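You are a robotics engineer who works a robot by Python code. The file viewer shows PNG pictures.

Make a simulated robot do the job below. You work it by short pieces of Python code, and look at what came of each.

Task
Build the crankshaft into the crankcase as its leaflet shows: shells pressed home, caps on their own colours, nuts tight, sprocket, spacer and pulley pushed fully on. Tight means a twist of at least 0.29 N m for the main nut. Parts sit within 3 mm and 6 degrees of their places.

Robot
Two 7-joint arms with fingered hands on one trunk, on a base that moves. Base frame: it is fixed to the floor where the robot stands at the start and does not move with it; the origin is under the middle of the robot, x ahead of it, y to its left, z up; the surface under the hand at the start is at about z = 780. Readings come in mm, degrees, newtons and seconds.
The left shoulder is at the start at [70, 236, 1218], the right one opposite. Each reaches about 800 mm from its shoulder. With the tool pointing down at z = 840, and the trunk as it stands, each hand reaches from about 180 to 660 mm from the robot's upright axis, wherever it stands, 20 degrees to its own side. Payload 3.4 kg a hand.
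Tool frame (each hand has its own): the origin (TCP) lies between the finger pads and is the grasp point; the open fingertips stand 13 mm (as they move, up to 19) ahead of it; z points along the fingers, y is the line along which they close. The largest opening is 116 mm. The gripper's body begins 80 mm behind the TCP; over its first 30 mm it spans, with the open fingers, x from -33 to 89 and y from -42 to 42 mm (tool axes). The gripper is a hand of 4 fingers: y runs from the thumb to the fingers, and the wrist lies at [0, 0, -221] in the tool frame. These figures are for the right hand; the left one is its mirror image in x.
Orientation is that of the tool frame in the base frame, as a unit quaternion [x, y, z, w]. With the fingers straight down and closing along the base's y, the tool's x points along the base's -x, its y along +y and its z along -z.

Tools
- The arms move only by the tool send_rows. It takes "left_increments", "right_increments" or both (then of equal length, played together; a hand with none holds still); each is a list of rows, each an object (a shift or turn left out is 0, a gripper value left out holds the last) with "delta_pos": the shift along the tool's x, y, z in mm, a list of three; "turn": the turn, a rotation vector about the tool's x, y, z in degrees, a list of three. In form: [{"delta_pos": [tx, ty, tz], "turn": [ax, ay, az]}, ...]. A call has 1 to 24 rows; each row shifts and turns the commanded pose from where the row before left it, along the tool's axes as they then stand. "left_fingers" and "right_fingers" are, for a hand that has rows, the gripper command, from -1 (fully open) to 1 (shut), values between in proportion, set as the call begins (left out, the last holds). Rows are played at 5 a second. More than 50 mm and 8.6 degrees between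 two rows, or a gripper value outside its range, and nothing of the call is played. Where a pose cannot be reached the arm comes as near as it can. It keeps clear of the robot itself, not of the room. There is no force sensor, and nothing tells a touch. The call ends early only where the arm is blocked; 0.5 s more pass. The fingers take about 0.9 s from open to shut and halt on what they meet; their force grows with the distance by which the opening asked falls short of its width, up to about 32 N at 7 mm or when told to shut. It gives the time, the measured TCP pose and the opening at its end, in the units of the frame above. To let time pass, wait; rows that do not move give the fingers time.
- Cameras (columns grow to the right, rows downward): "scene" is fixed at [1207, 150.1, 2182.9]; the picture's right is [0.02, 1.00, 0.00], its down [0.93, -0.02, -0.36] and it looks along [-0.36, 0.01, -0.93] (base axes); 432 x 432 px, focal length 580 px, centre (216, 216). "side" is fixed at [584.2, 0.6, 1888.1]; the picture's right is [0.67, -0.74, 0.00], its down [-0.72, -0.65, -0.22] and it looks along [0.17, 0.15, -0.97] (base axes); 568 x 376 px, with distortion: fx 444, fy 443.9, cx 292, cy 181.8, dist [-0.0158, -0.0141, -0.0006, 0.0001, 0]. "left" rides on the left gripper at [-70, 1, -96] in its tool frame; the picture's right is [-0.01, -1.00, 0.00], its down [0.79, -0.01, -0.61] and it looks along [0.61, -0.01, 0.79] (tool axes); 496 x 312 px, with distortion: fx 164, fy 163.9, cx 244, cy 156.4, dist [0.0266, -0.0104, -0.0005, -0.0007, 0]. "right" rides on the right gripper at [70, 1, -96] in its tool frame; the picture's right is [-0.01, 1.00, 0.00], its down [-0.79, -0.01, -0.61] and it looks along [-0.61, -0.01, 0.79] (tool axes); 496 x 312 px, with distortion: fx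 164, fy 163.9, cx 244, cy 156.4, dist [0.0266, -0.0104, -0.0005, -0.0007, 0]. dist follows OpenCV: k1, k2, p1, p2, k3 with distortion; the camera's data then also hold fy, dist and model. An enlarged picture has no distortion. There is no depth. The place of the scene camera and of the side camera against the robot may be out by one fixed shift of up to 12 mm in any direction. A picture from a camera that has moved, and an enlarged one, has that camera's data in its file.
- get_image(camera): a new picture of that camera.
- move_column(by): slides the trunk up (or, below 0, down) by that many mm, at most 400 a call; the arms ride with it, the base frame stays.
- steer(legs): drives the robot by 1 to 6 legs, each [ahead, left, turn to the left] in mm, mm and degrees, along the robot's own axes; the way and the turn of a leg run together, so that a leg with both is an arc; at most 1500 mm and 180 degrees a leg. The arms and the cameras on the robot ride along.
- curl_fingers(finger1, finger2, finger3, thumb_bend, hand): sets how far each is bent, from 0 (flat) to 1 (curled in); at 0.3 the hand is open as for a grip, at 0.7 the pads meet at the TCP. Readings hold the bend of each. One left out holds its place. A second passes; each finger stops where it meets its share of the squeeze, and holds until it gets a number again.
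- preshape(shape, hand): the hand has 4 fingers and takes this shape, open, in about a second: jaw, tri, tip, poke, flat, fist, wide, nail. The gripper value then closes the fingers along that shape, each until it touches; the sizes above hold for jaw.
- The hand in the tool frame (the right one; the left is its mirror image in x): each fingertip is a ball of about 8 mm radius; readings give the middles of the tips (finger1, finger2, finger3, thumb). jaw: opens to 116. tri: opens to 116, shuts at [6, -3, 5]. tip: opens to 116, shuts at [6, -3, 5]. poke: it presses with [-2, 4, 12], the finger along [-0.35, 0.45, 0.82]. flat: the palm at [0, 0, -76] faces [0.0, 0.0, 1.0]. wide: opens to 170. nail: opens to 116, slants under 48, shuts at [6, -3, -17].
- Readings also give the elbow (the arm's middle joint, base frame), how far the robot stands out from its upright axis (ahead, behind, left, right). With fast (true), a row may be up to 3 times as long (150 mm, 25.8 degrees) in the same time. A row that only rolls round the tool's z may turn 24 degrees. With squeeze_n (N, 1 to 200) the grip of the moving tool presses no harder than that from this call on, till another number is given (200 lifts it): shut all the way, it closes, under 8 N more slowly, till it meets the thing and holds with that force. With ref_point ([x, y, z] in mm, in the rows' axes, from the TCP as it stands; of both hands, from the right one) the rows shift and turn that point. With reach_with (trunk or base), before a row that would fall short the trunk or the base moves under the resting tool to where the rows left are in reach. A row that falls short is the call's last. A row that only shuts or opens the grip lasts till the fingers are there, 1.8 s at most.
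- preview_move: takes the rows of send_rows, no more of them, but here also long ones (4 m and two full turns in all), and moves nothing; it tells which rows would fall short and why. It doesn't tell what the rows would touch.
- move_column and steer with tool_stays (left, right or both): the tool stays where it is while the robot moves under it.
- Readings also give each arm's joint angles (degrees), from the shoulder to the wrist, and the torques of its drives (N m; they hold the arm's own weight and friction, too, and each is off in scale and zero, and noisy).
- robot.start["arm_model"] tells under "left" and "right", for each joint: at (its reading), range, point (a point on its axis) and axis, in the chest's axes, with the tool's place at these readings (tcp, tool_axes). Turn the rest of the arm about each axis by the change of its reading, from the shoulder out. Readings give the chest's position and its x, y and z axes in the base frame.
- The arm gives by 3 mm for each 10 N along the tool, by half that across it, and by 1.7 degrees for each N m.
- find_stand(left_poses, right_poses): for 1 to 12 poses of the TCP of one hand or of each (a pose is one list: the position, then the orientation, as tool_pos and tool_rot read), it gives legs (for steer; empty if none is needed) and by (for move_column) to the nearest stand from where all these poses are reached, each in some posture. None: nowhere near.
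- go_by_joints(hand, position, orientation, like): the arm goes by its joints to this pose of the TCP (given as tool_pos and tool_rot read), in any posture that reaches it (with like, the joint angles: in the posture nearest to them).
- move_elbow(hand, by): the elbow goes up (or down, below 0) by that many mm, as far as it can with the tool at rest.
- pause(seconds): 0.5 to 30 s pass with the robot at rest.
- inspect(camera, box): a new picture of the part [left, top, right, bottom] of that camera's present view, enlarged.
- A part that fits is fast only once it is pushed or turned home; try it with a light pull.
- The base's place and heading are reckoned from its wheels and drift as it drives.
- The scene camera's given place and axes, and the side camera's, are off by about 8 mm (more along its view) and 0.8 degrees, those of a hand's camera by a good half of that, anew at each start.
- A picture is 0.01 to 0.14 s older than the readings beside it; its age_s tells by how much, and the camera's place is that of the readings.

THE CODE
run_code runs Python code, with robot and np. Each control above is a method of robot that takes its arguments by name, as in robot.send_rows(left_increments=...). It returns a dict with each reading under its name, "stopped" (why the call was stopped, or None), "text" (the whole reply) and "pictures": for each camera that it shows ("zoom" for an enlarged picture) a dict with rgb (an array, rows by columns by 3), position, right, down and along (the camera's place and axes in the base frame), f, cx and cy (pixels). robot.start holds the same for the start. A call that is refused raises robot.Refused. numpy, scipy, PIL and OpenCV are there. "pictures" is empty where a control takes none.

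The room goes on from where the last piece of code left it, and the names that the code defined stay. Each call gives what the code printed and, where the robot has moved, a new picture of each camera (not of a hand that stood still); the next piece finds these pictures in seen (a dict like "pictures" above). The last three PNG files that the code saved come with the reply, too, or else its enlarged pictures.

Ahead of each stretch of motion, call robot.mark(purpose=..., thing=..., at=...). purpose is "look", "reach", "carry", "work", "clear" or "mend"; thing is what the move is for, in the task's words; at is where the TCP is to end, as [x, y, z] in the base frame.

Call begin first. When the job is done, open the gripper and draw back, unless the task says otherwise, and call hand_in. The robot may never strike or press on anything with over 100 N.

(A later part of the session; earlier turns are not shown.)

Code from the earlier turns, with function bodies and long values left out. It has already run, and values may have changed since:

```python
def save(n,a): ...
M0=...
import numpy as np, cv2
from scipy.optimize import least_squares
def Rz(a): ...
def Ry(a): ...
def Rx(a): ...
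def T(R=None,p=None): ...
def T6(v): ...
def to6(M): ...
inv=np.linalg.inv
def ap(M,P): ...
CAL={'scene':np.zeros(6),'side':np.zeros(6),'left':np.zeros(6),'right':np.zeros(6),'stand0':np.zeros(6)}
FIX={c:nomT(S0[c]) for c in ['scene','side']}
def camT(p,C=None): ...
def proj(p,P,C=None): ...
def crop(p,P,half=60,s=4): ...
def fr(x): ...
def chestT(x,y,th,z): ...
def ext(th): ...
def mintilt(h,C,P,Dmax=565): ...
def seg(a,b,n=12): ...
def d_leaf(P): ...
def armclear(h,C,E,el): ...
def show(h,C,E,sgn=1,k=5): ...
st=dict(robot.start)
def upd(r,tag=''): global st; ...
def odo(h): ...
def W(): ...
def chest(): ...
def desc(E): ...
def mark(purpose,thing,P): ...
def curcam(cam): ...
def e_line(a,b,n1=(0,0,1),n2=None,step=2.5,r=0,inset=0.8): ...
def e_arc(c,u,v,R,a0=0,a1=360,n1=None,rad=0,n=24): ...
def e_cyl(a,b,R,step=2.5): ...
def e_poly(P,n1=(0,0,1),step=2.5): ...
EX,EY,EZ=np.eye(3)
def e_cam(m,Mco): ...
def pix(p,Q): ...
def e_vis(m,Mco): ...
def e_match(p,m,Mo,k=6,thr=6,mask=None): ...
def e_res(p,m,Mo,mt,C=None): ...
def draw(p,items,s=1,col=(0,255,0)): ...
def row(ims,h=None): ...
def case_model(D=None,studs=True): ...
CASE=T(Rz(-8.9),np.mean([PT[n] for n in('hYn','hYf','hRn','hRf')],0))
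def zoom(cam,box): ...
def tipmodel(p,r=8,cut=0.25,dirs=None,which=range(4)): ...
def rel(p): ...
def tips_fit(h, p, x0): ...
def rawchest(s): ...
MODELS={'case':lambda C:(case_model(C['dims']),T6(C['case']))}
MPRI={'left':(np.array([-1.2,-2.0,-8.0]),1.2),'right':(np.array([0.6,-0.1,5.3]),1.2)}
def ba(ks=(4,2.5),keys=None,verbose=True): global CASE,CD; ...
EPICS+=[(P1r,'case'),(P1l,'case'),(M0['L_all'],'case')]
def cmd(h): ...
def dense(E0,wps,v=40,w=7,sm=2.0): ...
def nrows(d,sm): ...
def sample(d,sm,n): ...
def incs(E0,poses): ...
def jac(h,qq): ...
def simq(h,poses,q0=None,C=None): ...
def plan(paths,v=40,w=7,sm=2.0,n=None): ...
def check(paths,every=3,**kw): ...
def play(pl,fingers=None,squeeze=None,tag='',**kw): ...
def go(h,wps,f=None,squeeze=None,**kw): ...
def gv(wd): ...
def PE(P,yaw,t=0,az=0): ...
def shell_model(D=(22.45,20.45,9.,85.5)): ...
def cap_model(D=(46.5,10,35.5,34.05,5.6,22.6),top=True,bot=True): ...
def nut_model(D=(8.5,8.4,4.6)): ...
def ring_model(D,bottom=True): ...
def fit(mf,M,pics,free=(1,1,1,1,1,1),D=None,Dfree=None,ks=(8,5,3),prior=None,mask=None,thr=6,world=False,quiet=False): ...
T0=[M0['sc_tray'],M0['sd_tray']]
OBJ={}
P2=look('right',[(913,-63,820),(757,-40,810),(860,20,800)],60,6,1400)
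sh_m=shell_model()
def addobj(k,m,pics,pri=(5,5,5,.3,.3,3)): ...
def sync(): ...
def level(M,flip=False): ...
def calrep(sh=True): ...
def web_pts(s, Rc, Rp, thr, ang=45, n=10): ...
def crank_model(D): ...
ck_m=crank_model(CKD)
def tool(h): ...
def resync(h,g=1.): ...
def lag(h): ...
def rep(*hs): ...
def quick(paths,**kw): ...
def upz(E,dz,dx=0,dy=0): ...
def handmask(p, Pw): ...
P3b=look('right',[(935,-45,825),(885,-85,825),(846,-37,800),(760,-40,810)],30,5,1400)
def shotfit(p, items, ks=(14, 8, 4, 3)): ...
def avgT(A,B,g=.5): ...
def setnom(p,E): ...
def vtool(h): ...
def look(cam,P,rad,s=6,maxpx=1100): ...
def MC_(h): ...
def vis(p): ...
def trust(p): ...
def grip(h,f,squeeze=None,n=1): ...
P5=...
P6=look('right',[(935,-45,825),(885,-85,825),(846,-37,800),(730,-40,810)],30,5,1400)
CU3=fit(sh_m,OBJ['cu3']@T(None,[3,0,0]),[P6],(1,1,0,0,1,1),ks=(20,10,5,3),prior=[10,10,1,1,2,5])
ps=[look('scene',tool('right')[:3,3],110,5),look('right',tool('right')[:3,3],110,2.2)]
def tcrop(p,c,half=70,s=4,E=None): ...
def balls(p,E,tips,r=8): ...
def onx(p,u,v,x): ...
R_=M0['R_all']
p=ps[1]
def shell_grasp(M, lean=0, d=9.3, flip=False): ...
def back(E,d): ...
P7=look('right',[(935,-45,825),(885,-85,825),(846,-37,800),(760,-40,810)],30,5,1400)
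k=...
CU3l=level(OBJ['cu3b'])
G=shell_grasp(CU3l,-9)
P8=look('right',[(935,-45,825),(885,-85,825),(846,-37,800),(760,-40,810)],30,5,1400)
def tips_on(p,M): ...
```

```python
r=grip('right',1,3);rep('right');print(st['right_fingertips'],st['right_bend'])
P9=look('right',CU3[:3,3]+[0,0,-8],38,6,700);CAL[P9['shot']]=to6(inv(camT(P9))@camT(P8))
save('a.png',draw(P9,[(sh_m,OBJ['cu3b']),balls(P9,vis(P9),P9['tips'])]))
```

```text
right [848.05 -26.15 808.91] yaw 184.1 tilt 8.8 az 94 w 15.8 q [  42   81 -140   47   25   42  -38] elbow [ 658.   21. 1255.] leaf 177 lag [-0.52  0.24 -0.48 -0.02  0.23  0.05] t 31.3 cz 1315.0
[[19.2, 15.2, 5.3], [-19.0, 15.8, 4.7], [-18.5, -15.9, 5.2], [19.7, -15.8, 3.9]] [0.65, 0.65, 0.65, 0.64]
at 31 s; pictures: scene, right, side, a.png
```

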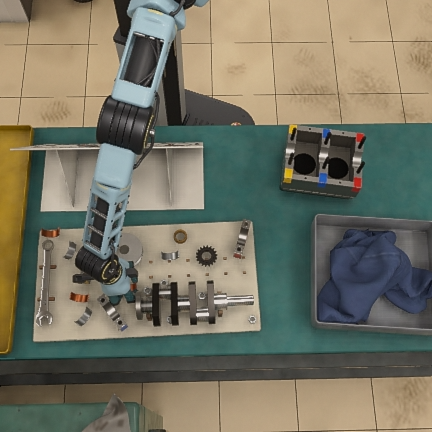

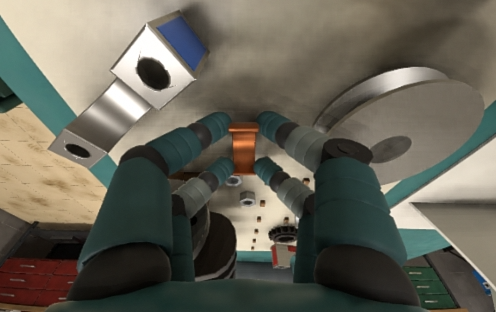

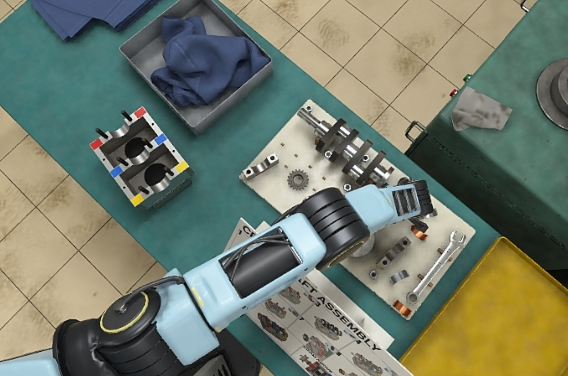

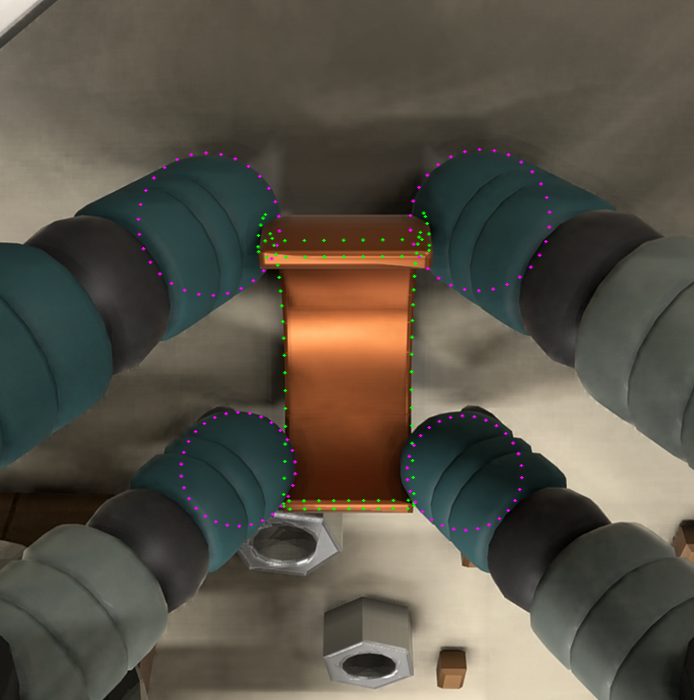

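```python
def inhand(p,m,Mrel,free=(1,1,1,1,1,1),prior=(2,2,2,3,5,3),ks=(8,4,3),extra=(),**kw):
    E=vis(p);M=fit(m,E@Mrel,[p]+list(extra),free,ks=ks,prior=list(prior),**kw);return inv(E)@M
H0=inhand(P9,sh_m,inv(vis(P9))@OBJ['cu3b'],prior=(1,1,.7,1,4,2))
SAD={'y':-84.2,'b':0,'r':84.2}
mark('carry','copper bearing shell',ap(CASE,[0,84,5]))
go('right',[(back(cmd('right'),12),6),(back(cmd('right'),45),15)],sm=1);rep('right')
P10=look('right',ap(tool('right'),[0,0,3]),38,6,700)
H1=inhand(P10,sh_m,H0,prior=(1,1,.7,1,4,2));print(to6(inv(H0)@H1))
save('a.png',draw(P10,[(sh_m,vis(P10)@H0)]))
```

```text
fit [ 0.11  0.1   0.1  -0.02 -1.33 -0.58] sd [0.31 0.28 0.35 0.67 0.29 0.53] n [41] med [0.13]
right [849.79 -31.16 852.11] yaw 184.1 tilt 8.7 az 94 w 16.0 q [  46   93 -128   57    1   40  -28] elbow [ 656.  -12. 1303.] leaf 206 lag [-2.22 -1.13  1.04  0.06  0.3   0.05] t 33.2 cz 1317.6
  fit [ 0.13 -0.05 -0.02  0.13 -0.01  0.08] sd [0.27 0.22 0.32 0.58 0.26 0.33] n [45] med [0.12]
[ 0.13 -0.05 -0.02  0.13 -0.01  0.08]
at 33 s; pictures: scene, right, side, a.png
```

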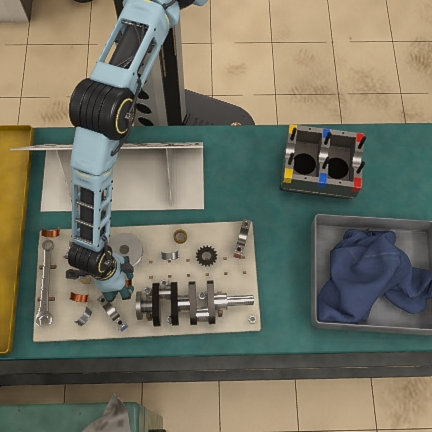

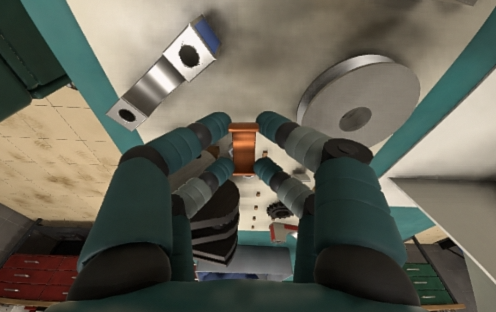

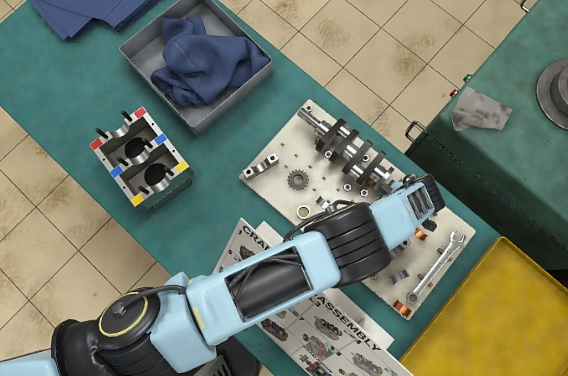

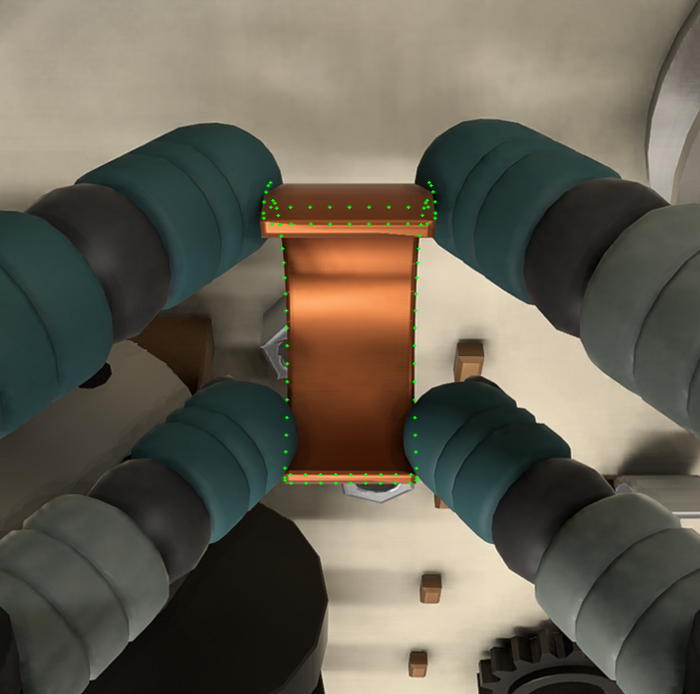

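```python
for ha in(86,88,90):
    M,d=fit(shell_model,level(OBJ['cu3b']),[P6,P7,P8],D=(22.45,20.45,9.,ha),Dfree=[1,1,1,1],ks=(4,3,2),prior=[1,1,.5,.5,2,2]);print(to6(M),d)
SHD=d;sh_m2=shell_model(SHD)
H1=inhand(P10,sh_m2,inv(vis(P8))@M,prior=(1,1,.7,1,2,2),ks=(4,3));print(to6(H1))
save('a.png',row([draw(crop(P8,CU3[:3,3],120,2.5),[(sh_m2,M)]),draw(crop(P10,ap(vis(P10),[0,0,0]),144,2.08),[(sh_m2,vis(P10)@H1)])]))
def seat(k,dz=0,rot=0): return CASE@T(None,[0,SAD[k],dz])@T(Rz(rot))
Etg=seat('r',0,180)@inv(H1);print(desc(Etg),'|',desc(seat('r')@inv(H1)))
```

```text
fit [ 0.08 -0.05  0.09  0.1   1.1   0.09 22.67 20.98  9.03 85.85] sd [0.14 0.05 0.37 0.18 0.42 0.09 0.16 0.14 0.03 0.95] n [89, 82, 77] med [0.25, 0.21, 0.32]
[848.41 -27.16 812.68  -0.82   0.92  94.25] [22.67 20.98  9.03 85.85]
  fit [-0.02 -0.06 -0.95  0.1   0.1   0.1  21.85 20.65  9.07 88.76] sd [0.11 0.04 0.46 0.16 0.38 0.09 0.11 0.11 0.03 1.11] n [91, 83, 79] med [0.19, 0.18, 0.24]
[848.43 -27.26 811.65  -0.     0.15  94.26] [21.85 20.65  9.07 88.76]
  fit [ 0.39 -0.06 -0.11  0.07 -0.05  0.11 22.25 21.21  9.07 86.88] sd [0.12 0.04 0.4  0.17 0.36 0.09 0.13 0.13 0.03 1.06] n [90, 74, 76] med [0.2, 0.16, 0.2]
[848.4  -26.85 812.49   0.1    0.02  94.27] [22.25 21.21  9.07 86.88]
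  fit [-0.03  0.16 -0.05 -0.09 -0.05 -0.6 ] sd [0.29 0.27 0.31 0.68 0.26 0.39] n [50] med [0.21]
[  -0.38   -0.25   -3.86    0.84 -171.23   -0.29]
[561.2  544.41 896.64] yaw 261.5 tilt 8.8 az 172 | [561.7  544.87 896.64] yaw 81.5 tilt 8.8 az -7
at 33 s; pictures: a.png
```

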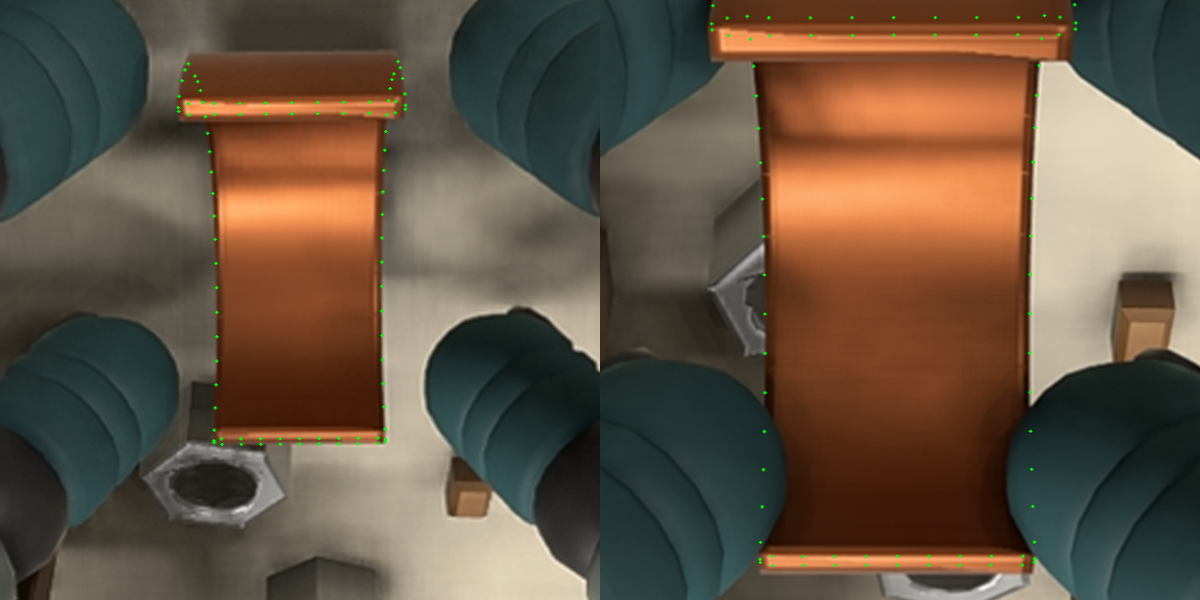

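```python
SHD=(22.45,20.25,9.05,87.5);sh_m=shell_model(SHD)
def endfit(p,M,uvs,free=(1,0,0,0,1,0)):
    pass
M=fit(sh_m,level(OBJ['cu3b'])@T(None,[.3,0,0]),[P6,P7,P8],ks=(5,3),prior=[1,1,.3,.5,1,2]);print(to6(M))
H1=inv(vis(P8))@M@T(None,[.2,.1,0])
Etg=seat('r',0,180)@inv(H1)
E=cmd('right')
path=[upz(E,70,0,-8),PE((800,130,1000),205,5,130),PE((660,430,1010),248,8,160),(upz(Etg,95),30),(upz(Etg,72),15)]
pl=quick({'right':path},v=45)
play(pl);rep('right')
P11=look('right',ap(CASE,[[-75,-20,0],[75,-20,0],[-75,95,0],[75,95,0],[0,84,70]]),12,5,1300)
save('a.png',draw(P11,[(case_model(),CASE),(sh_m,vis(P11)@H1)]))
```

```text
fit [-0.01 -0.05 -0.65  0.12 -0.3   0.1 ] sd [0.14 0.04 0.2  0.17 0.24 0.09] n [84, 83, 80] med [0.27, 0.19, 0.44]
[848.4  -26.95 811.94   0.34  -0.13  94.27]
right 22 rows; min leaf 141 max err 0.0 end [  50   31  -47   72 -120   94   14] [ 594.  235. 1175.] margin [ 78  29  22  39  44  18 143]
right [560.92 545.84 964.78] yaw 260.4 tilt 8.5 az 172 w 15.9 q [  50   32  -48   72 -119   93   15] elbow [ 595.  234. 1179.] leaf 152 lag [ 0.02 -1.4   4.4  -0.14  0.05  0.48] t 38.7 cz 1318.5
at 39 s; pictures: scene, right, side, a.png
```

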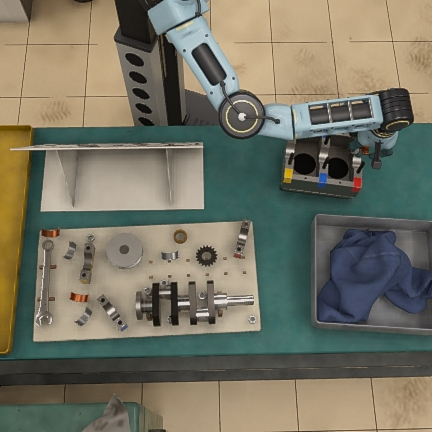

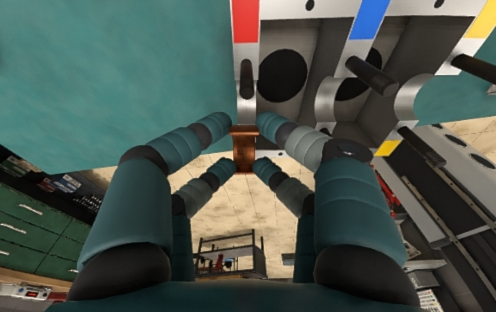

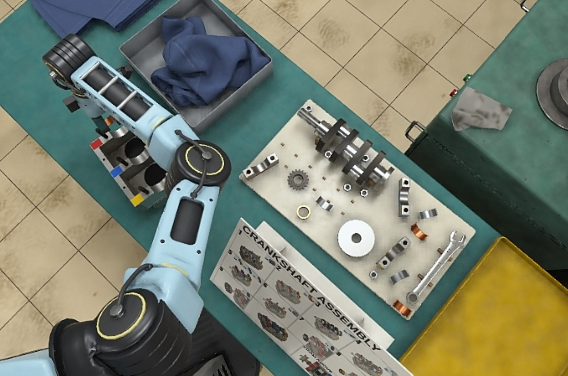

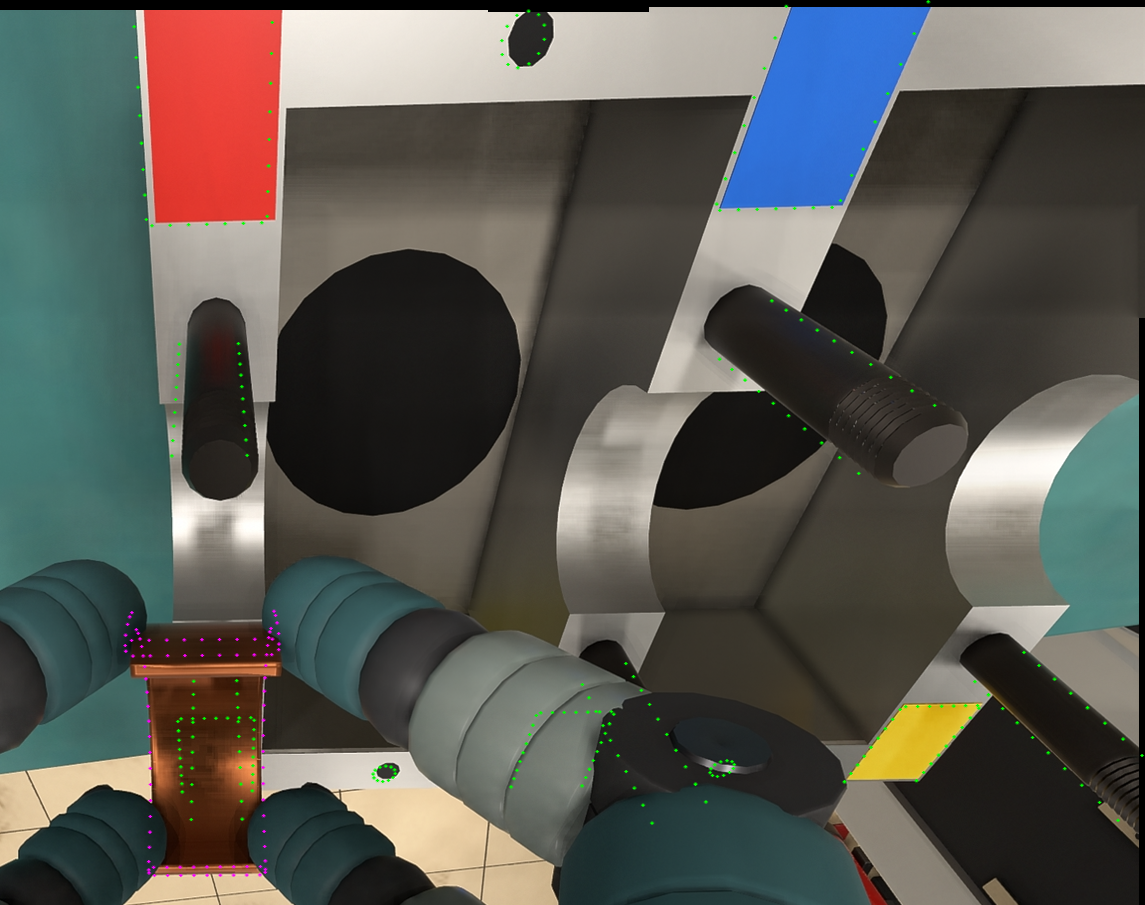

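```python
def case_extra(R=22.5,hw=10,pi=84.2):
    l=[]
    for y in(-pi,0,pi):
        for s in(-1,1):
            l.append(e_line([s*R,y-hw,0],[s*R,y+hw,0],step=2.5))
            for w in(-1,1): l.append(e_line([s*(R+1),y+w*hw,0],[s*29,y+w*hw,0],step=2))
        for w in(-1,1): l.append(e_arc([0,y+w*hw,0],-EZ,EX,R,-80,80,n1=w*EY,rad=-1,n=14))
    return np.vstack(l)
def mk_mask(p,hm=True):
    # teal fingers and everything below them in the picture are hand; keep only what lies above or beside
    return handmask
cs_m=np.vstack([case_model(),case_extra()])
shotfit(P11,[(cs_m,CASE)],ks=(12,6,4,3))
EPICS.append((P11,'case'));ba((3,3),verbose=0);sync();calrep(False);print(CAL[P11['shot']]);cs_m=np.vstack([case_model(),case_extra()])
print(desc(vis(P11)),'cmd',desc(cmd('right')))
Pw=ap(vis(P11),[0,0,0]);fx=[look('scene',Pw,45),look('side',Pw,45)];ph=look('right',Pw,36,6,700)
save('a.png',row([draw(p,[(sh_m,vis(P11)@H1),(cs_m,CASE)],3 if p['cam'] in FIX else 1) for p in fx+[ph]],600))
```

```text
shot [-1.27  1.31 -0.61  0.13  0.05 -0.08] 268 0.33
left [-2.   -1.74 -7.26 -0.02  0.24  0.4 ]
right [ 0.22  0.08  5.42  0.12 -0.37 -0.05]
stand1 [ 2.69 -5.52 -0.06  0.02  0.02 -0.55]
case [547.85 461.28 900.08   0.     0.    -9.05]
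dims [84.23 49.14 75.    9.03 68.68  2.8  34.11 51.    4.73]
[-0.68  0.73 -0.27  0.04  0.03 -0.07]
[560.37 546.7  965.47] yaw 260.5 tilt 8.5 az 172 cmd [560.92 544.55 969.17] yaw 260.9 tilt 8.6 az 171
at 39 s; pictures: a.png
```

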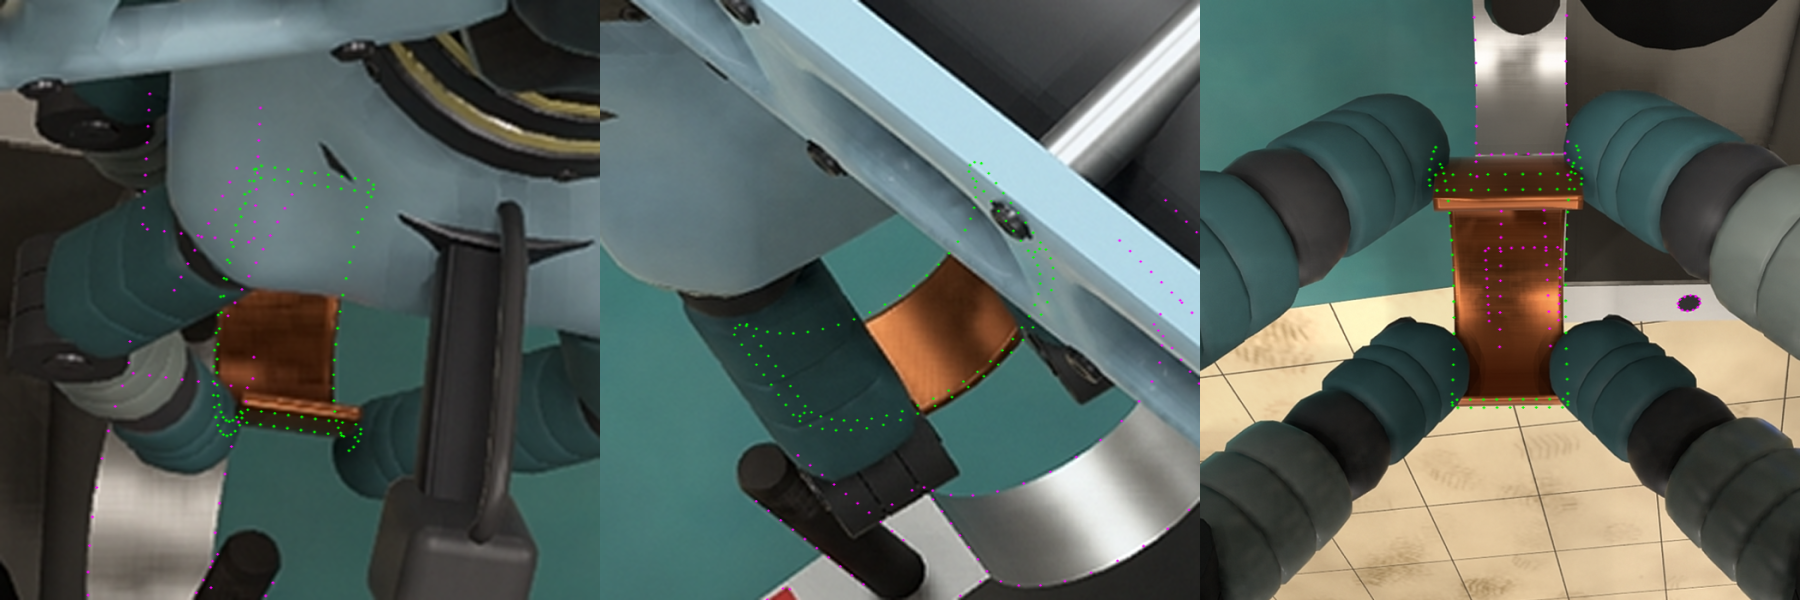

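```python
def ptfit(M,obs,prior):
    """obs: (picture, model point, u, v)"""
    def f(x):
        Mo=M@T6(x);return np.concatenate([proj(p,ap(Mo,X))-[u,v] for p,X,u,v in obs]+[x/np.array(prior,float)])
    s=least_squares(f,np.zeros(6));print('  ptfit',s.x,'res',s.fun[:-6]);return M@T6(s.x)
def shc(s,y,R=None):
    a=np.radians(SHD[3])*s;R=R or (SHD[0]+SHD[1])/2;return np.array([R*np.sin(a),y*SHD[2],-R*np.cos(a)])
M=vis(P11)@H1
k=ph['rgb'].shape[0]/600;k2=fx[0]['rgb'].shape[0]/600
print([(s,y,proj(ph,ap(M,shc(s,y)))/k+[1200,0],proj(fx[0],ap(M,shc(s,y)))/k2) for s in(-1,1) for y in(-1,1)])
M2=ptfit(M,[(ph,shc(-1,-1),235*k,204*k),(ph,shc(-1,1),382*k,203*k),(ph,shc(1,-1),255*k,401*k),(ph,shc(1,1),369*k,400*k),(fx[0],shc(-1,-1),361*k2,414*k2)],[1.5,1,1.5,1,10,1])
M2=fit(sh_m,M2,[ph]+fx,ks=(3,2),prior=[.7,.7,.7,1,1,1]);H2=inv(vis(P11))@M2;print(to6(inv(H1)@H2))
print(ap(inv(H2),np.array(st['right_fingertips'])))
save('a.png',row([draw(p,[(sh_m,M2)],3 if p['cam'] in FIX else 1) for p in [fx[0],ph]],500))
```

```text
[(-1, -1, array([1429.19,  182.32]), array([359.5 , 430.28])), (-1, 1, array([1581.15,  180.91]), array([240.85, 414.27])), (1, -1, array([1451.97,  403.42]), array([372.17, 185.66])), (1, 1, array([1567.45,  402.79]), array([254.84, 169.94]))]
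  ptfit [ 2.81  0.34 -1.01 -0.01  4.29 -0.03] res [-1.58 -0.01  1.35 -0.32  1.02 -0.16 -1.08  0.32 -0.75 -0.79]
  fit [-0.26  0.07  0.33 -1.09  0.03 -0.83] sd [0.17 0.17 0.17 0.51 0.22 0.31] n [34, 51, 41] med [0.49, 0.34, 0.57]
[ 2.58  0.4  -0.66 -1.13  4.32 -0.82]
[[-20.05  15.05 -12.06]
 [ 16.43  13.89  -2.4 ]
 [ 17.48 -13.98  -3.51]
 [-19.47 -15.38 -10.97]]
at 39 s; pictures: a.png
```

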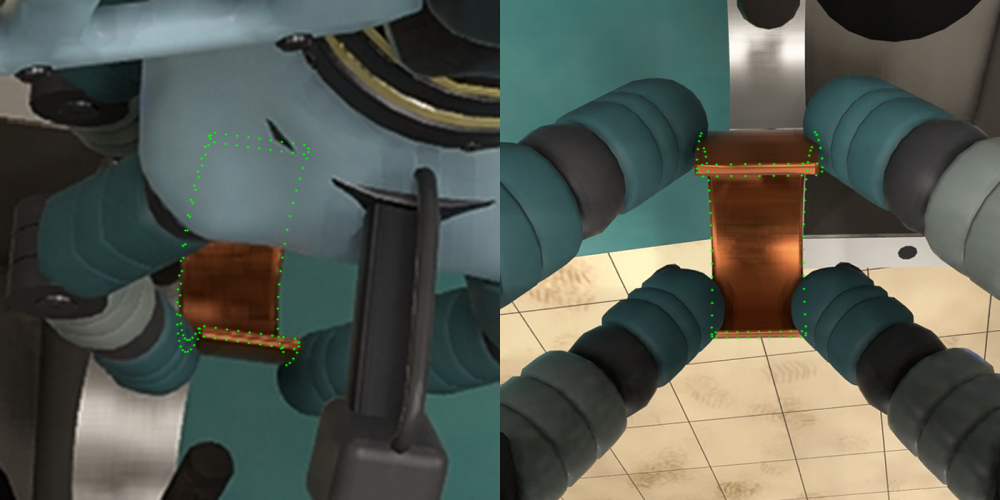

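```python
trust(P11)
H2l=H2@T(Rx(1.0)@Rz(.4))@T(None,[.4,0,0])
Etg=seat('r',0,180)@inv(H2l);print(desc(Etg))
go('right',[(upz(Etg,45),14),(upz(Etg,12),12)],sm=1)
grip('right',gv(24));rep('right')
P12=look('right',ap(CASE,[[-60,0,0],[60,0,0],[-60,95,0],[60,95,0],[0,84,-20]]),12,5,1300)
shotfit(P12,[(cs_m,CASE)],ks=(10,6,4,3));print(desc(vis(P12)),'cmd',desc(cmd('right')))
ph=look('right',seat('r',-8)[:3,3],36,6,700);fx=[look('scene',seat('r')[:3,3],45),look('side',seat('r')[:3,3],45)]
save('a.png',row([draw(p,[(sh_m,seat('r'))],3 if p['cam'] in FIX else 1) for p in fx+[ph]],600))
```

```text
[563.78 544.12 897.19] yaw 261.4 tilt 12.9 az 172
right [565.47 543.61 910.97] yaw 261.7 tilt 12.9 az 173 w 23.8 q [  47   30  -48   63 -116   85    6] elbow [ 584.  233. 1169.] leaf 144 lag [ 1.31  0.25 -2.13 -0.2   0.04 -0.28] t 41.6 cz 1318.1
shot [-0.51  0.5   0.2   0.07  0.02 -0.02] 206 0.41
[565.17 544.13 911.13] yaw 261.7 tilt 12.8 az 173 cmd [563.78 544.12 909.19] yaw 261.4 tilt 12.9 az 172
at 42 s; pictures: scene, right, side, a.png
```

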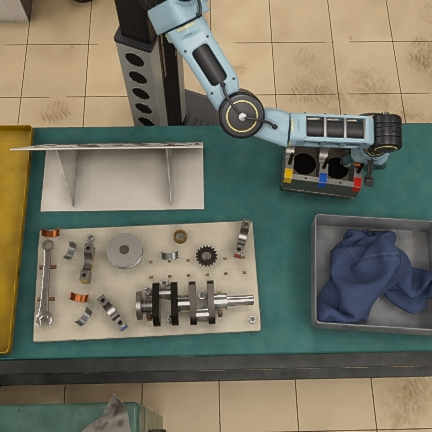

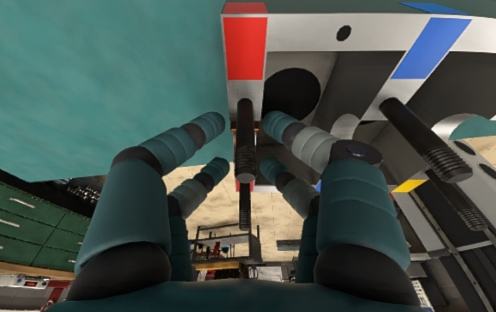

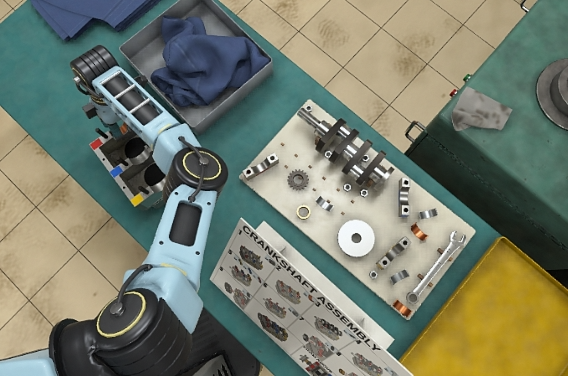

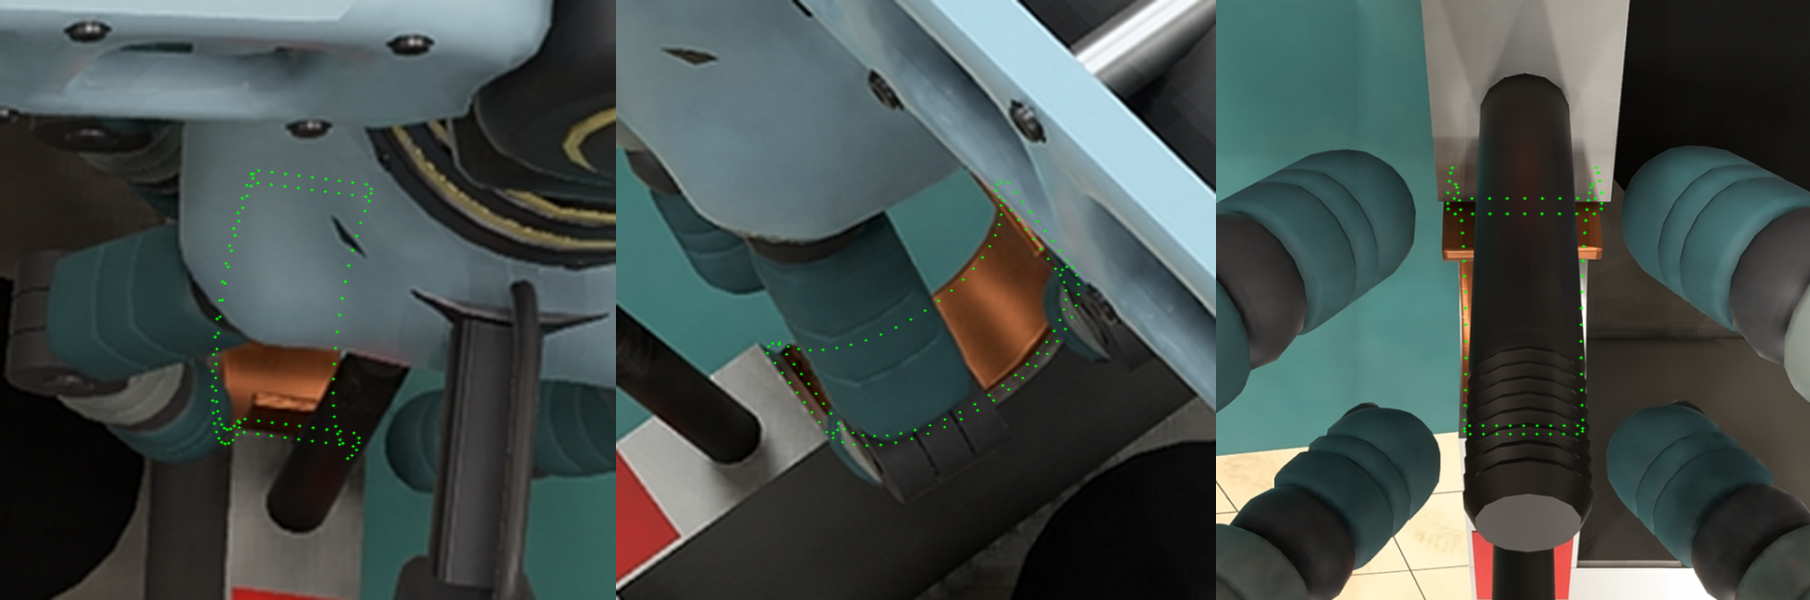

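```python
trust(P12)
def Eseat(k,z,dx=0,dy=0): return CASE@T(None,[dx,SAD[k]+dy,z])@T(Rx(180))
print(desc(Eseat('r',12)))
mark('work','copper bearing shell',Eseat('r',10)[:3,3])
go('right',[(Eseat('r',28),8,4)],sm=1)
go('right',[(Eseat('r',27),.4),(Eseat('r',13.5),4)],gv(1),30,sm=1);rep('right');print(st['right_fingertips'],st['right_joint torques'])
def caseshot(h,k,s=5):
    p=look(h,ap(CASE,[[-60,SAD[k]-90,0],[60,SAD[k]-90,0],[-60,SAD[k]+90,0],[60,SAD[k]+90,0]]),12,s,1500)
    shotfit(p,[(cs_m,CASE)],ks=(10,6,4,3));print(desc(vis(p)),'cmd',desc(cmd(h)));return p
def three(h,P,items,rad=45,hr=36,H=600):
    ps=[look('scene',P,rad),look('side',P,rad)]+([look(h,P,hr,6,700)] if h else [])
    save('a.png',row([draw(p,items,3 if p['cam'] in FIX else 1) for p in ps],H));return ps
P13=caseshot('right','r');ps=three('right',seat('r')[:3,3],[(sh_m,seat('r'))])
```

```text
[561.1  544.43 912.09] yaw 260.9 tilt 0.0 az 122
right [558.78 544.35 919.44] yaw 260.9 tilt 0.5 az 20 w 0.0 q [  49   29  -55   70 -127   88   18] elbow [ 583.  240. 1167.] leaf 146 lag [-2.28  0.44 -5.85  0.25  0.47  0.02] t 45.8 cz 1319.6
[[18.8, 3.8, 3.3], [-18.6, 5.2, 5.1], [-19.1, -4.1, 4.2], [19.5, -5.5, 2.6]] [6.86, 0.09, 1.48, 0.43, 0.5, -0.54, 0.1]
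shot [ 0.42  0.28 -0.38  0.19 -0.24  0.16] 194 0.28
[559.1  544.34 919.69] yaw 260.7 tilt 0.7 az 19 cmd [561.1  544.43 913.59] yaw 260.9 tilt 0.0 az 122
at 46 s; pictures: scene, right, side, a.png
```

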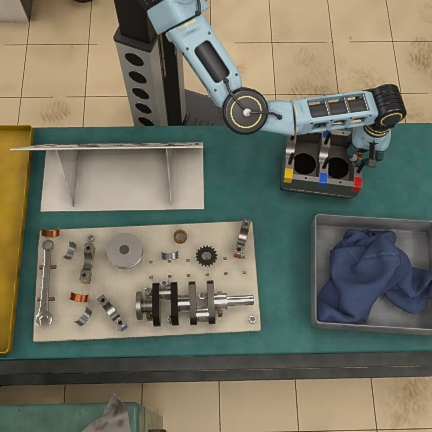

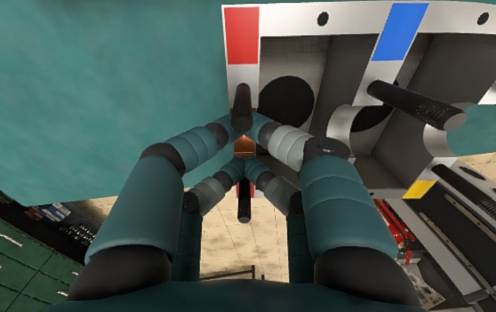

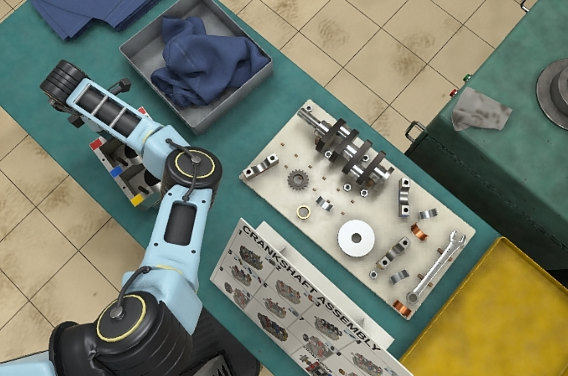

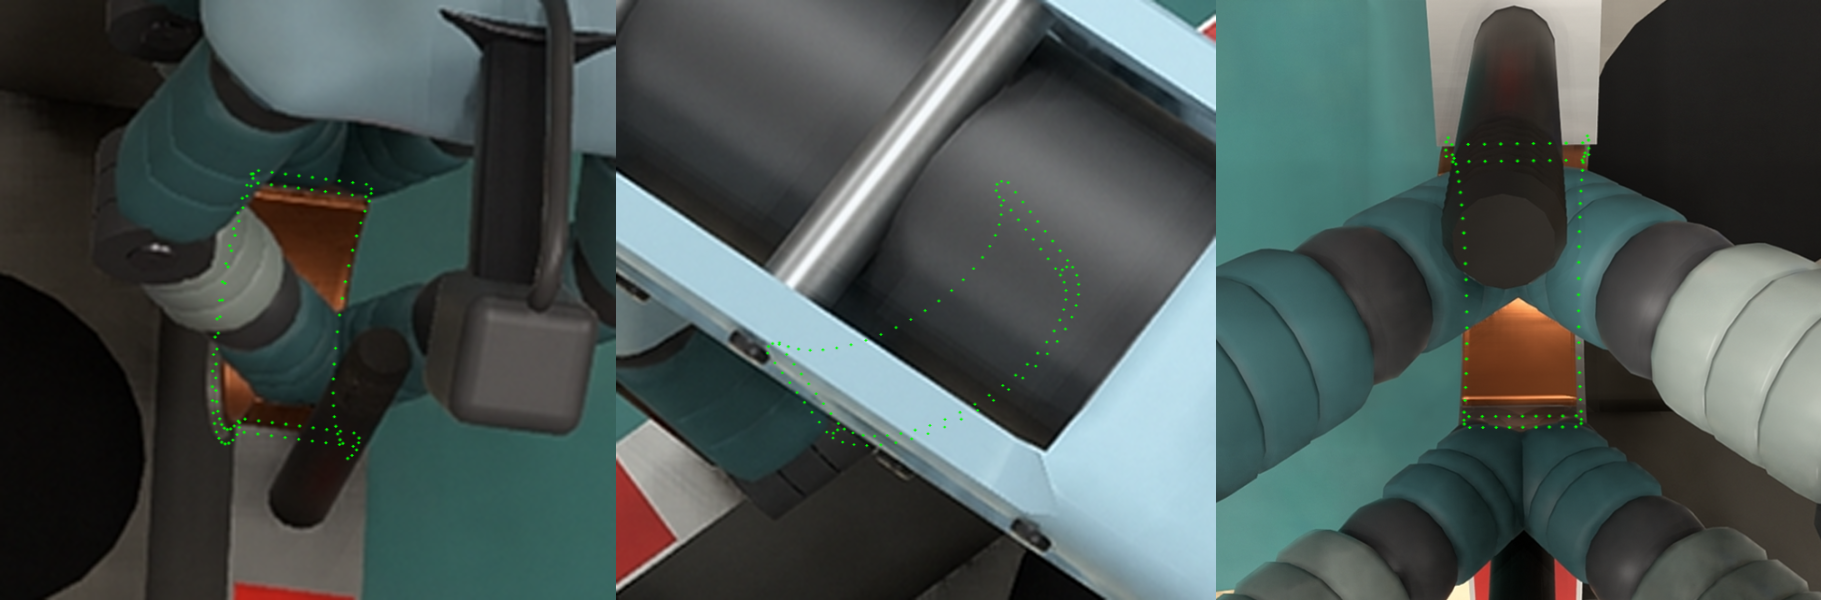

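```python
CAL[ph['shot']]=CAL[P12['shot']]
k=ph['rgb'].shape[0]/600;p2=ps[2];k3=p2['rgb'].shape[0]/600;k2=fx[0]['rgb'].shape[0]/600;k4=ps[0]['rgb'].shape[0]/600
M=seat('r')@T(Ry(-19))
Ma=ptfit(M,[(ph,shc(1,1),228*k,254*k),(ph,shc(1,-1),386*k,253*k),(p2,shc(-1,1),248*k3,401*k3),(p2,shc(-1,-1),361*k3,400*k3),(ps[0],shc(-1,-1),252*k4,193*k4),(ps[0],shc(-1,1),368*k4,203*k4)],[3,3,3,3,20,5])
print(to6(inv(seat('r'))@Ma))
Mb=fit(sh_m,Ma,[ph,p2,ps[0]]+fx,ks=(3,2),prior=[.7,.7,.7,1,1,1]);print(to6(inv(seat('r'))@Mb),ap(inv(seat('r'))@Mb,[shc(1,0),shc(-1,0)]))
save('a.png',row([draw(p,[(sh_m,Mb)],3 if p['cam'] in FIX else 1) for p in fx+[ph]],560))
pl_=look('left',seat('r')[:3,3],60,6);save('b.png',draw(pl_,[(sh_m,Mb)],3))
```

```text
ptfit [-0.55  0.31  1.05  0.58  2.8  -0.35] res [-0.23 -0.01  0.18 -0.02 -1.09  0.48  0.07  0.15 -2.01 -0.31 -1.21  1.43]
[ -0.86   0.31   0.82   0.63 -16.2   -0.25]
  fit [ 0.66  0.13  0.49  0.29 -0.18  0.17] sd [0.14 0.06 0.13 0.37 0.19 0.13] n [20, 26, 68, 33, 79] med [0.71, 0.49, 0.86, 0.66, 0.52]
[ -0.36   0.43   1.47   0.89 -16.38  -0.04] [[ 20.36   0.38   6.59]
 [-20.57   0.51  -5.44]]
Traceback (most recent call last):
  File "code49", line 9, in <module>
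    pl_=look('left',seat('r')[:3,3],60,6);save('b.png',draw(pl_,[(sh_m,Mb)],3))
  File "code32", line 12, in look
    p=_look(cam,P,rad,s,maxpx)
  File "code20", line 12, in look
    m=mosaic(cam,box,s);m['stand']=STAND
  File "code6", line 7, in mosaic
    out=np.zeros((int((b-t)*s),int((r-l)*s),3),np.float32);wt=np.zeros(out.shape[:2],np.float32)
ValueError: negative dimensions are not allowed
at 46 s; pictures: a.png
```

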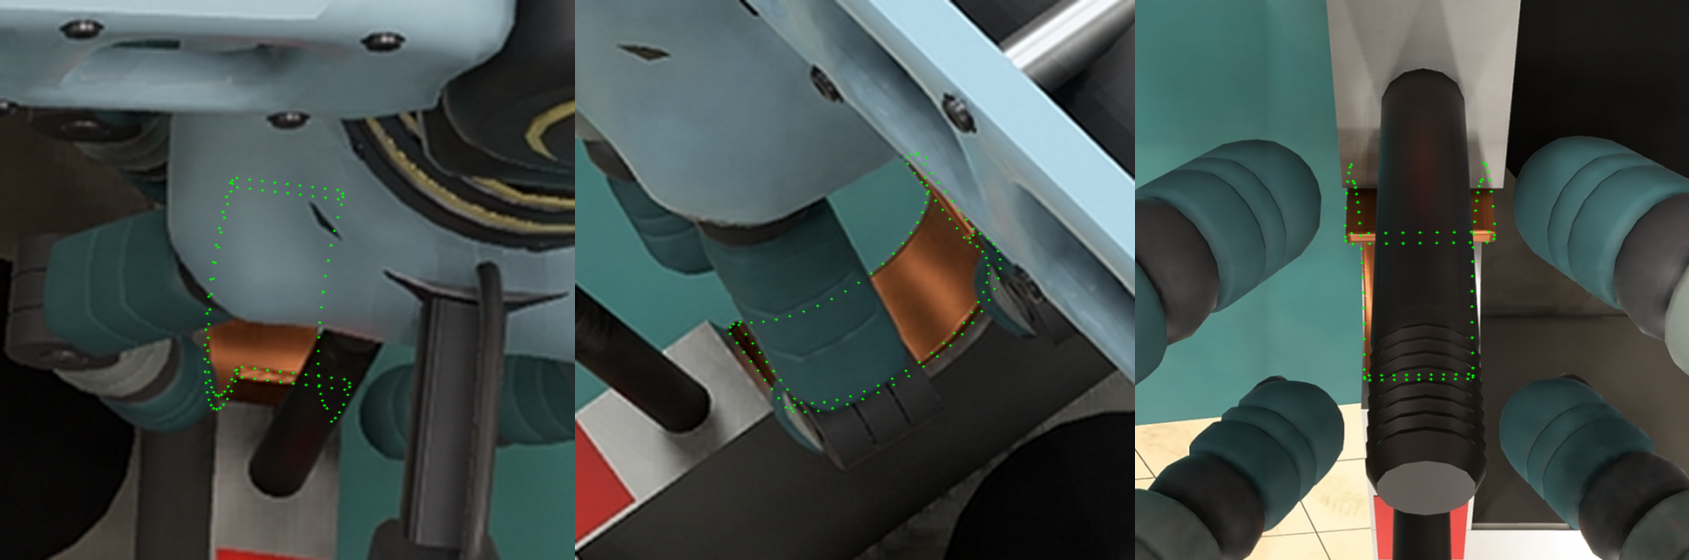

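```python
mark('mend','copper bearing shell',Eseat('r',12,2)[:3,3])
go('right',[(Eseat('r',14,3),.8)],sm=1);rep('right');print(st['right_fingertips'],st['right_joint torques'])
P14=caseshot('right','r',4);ps=three('right',seat('r')[:3,3],[(sh_m,Mb)],H=500)
```

```text
right [560.51 545.16 919.05] yaw 261.0 tilt 0.3 az 59 w 0.0 q [  49   29  -54   70 -127   88   17] elbow [ 584.  239. 1166.] leaf 144 lag [-3.7  -0.63 -4.97  0.29  0.12 -0.1 ] t 47.2 cz 1318.0
[[18.8, 3.8, 3.3], [-18.6, 5.2, 5.1], [-19.1, -4.1, 4.2], [19.5, -5.5, 2.6]] [8.34, 3.79, 2.75, -0.54, -0.57, -0.07, -0.02]
shot [ 0.82  1.24 -0.12  0.22 -0.14  0.13] 196 0.33
[559.87 544.7  919.63] yaw 260.9 tilt 0.5 az 34 cmd [564.07 543.96 914.08] yaw 260.9 tilt 0.0 az 122
at 47 s; pictures: scene, side, a.png
```

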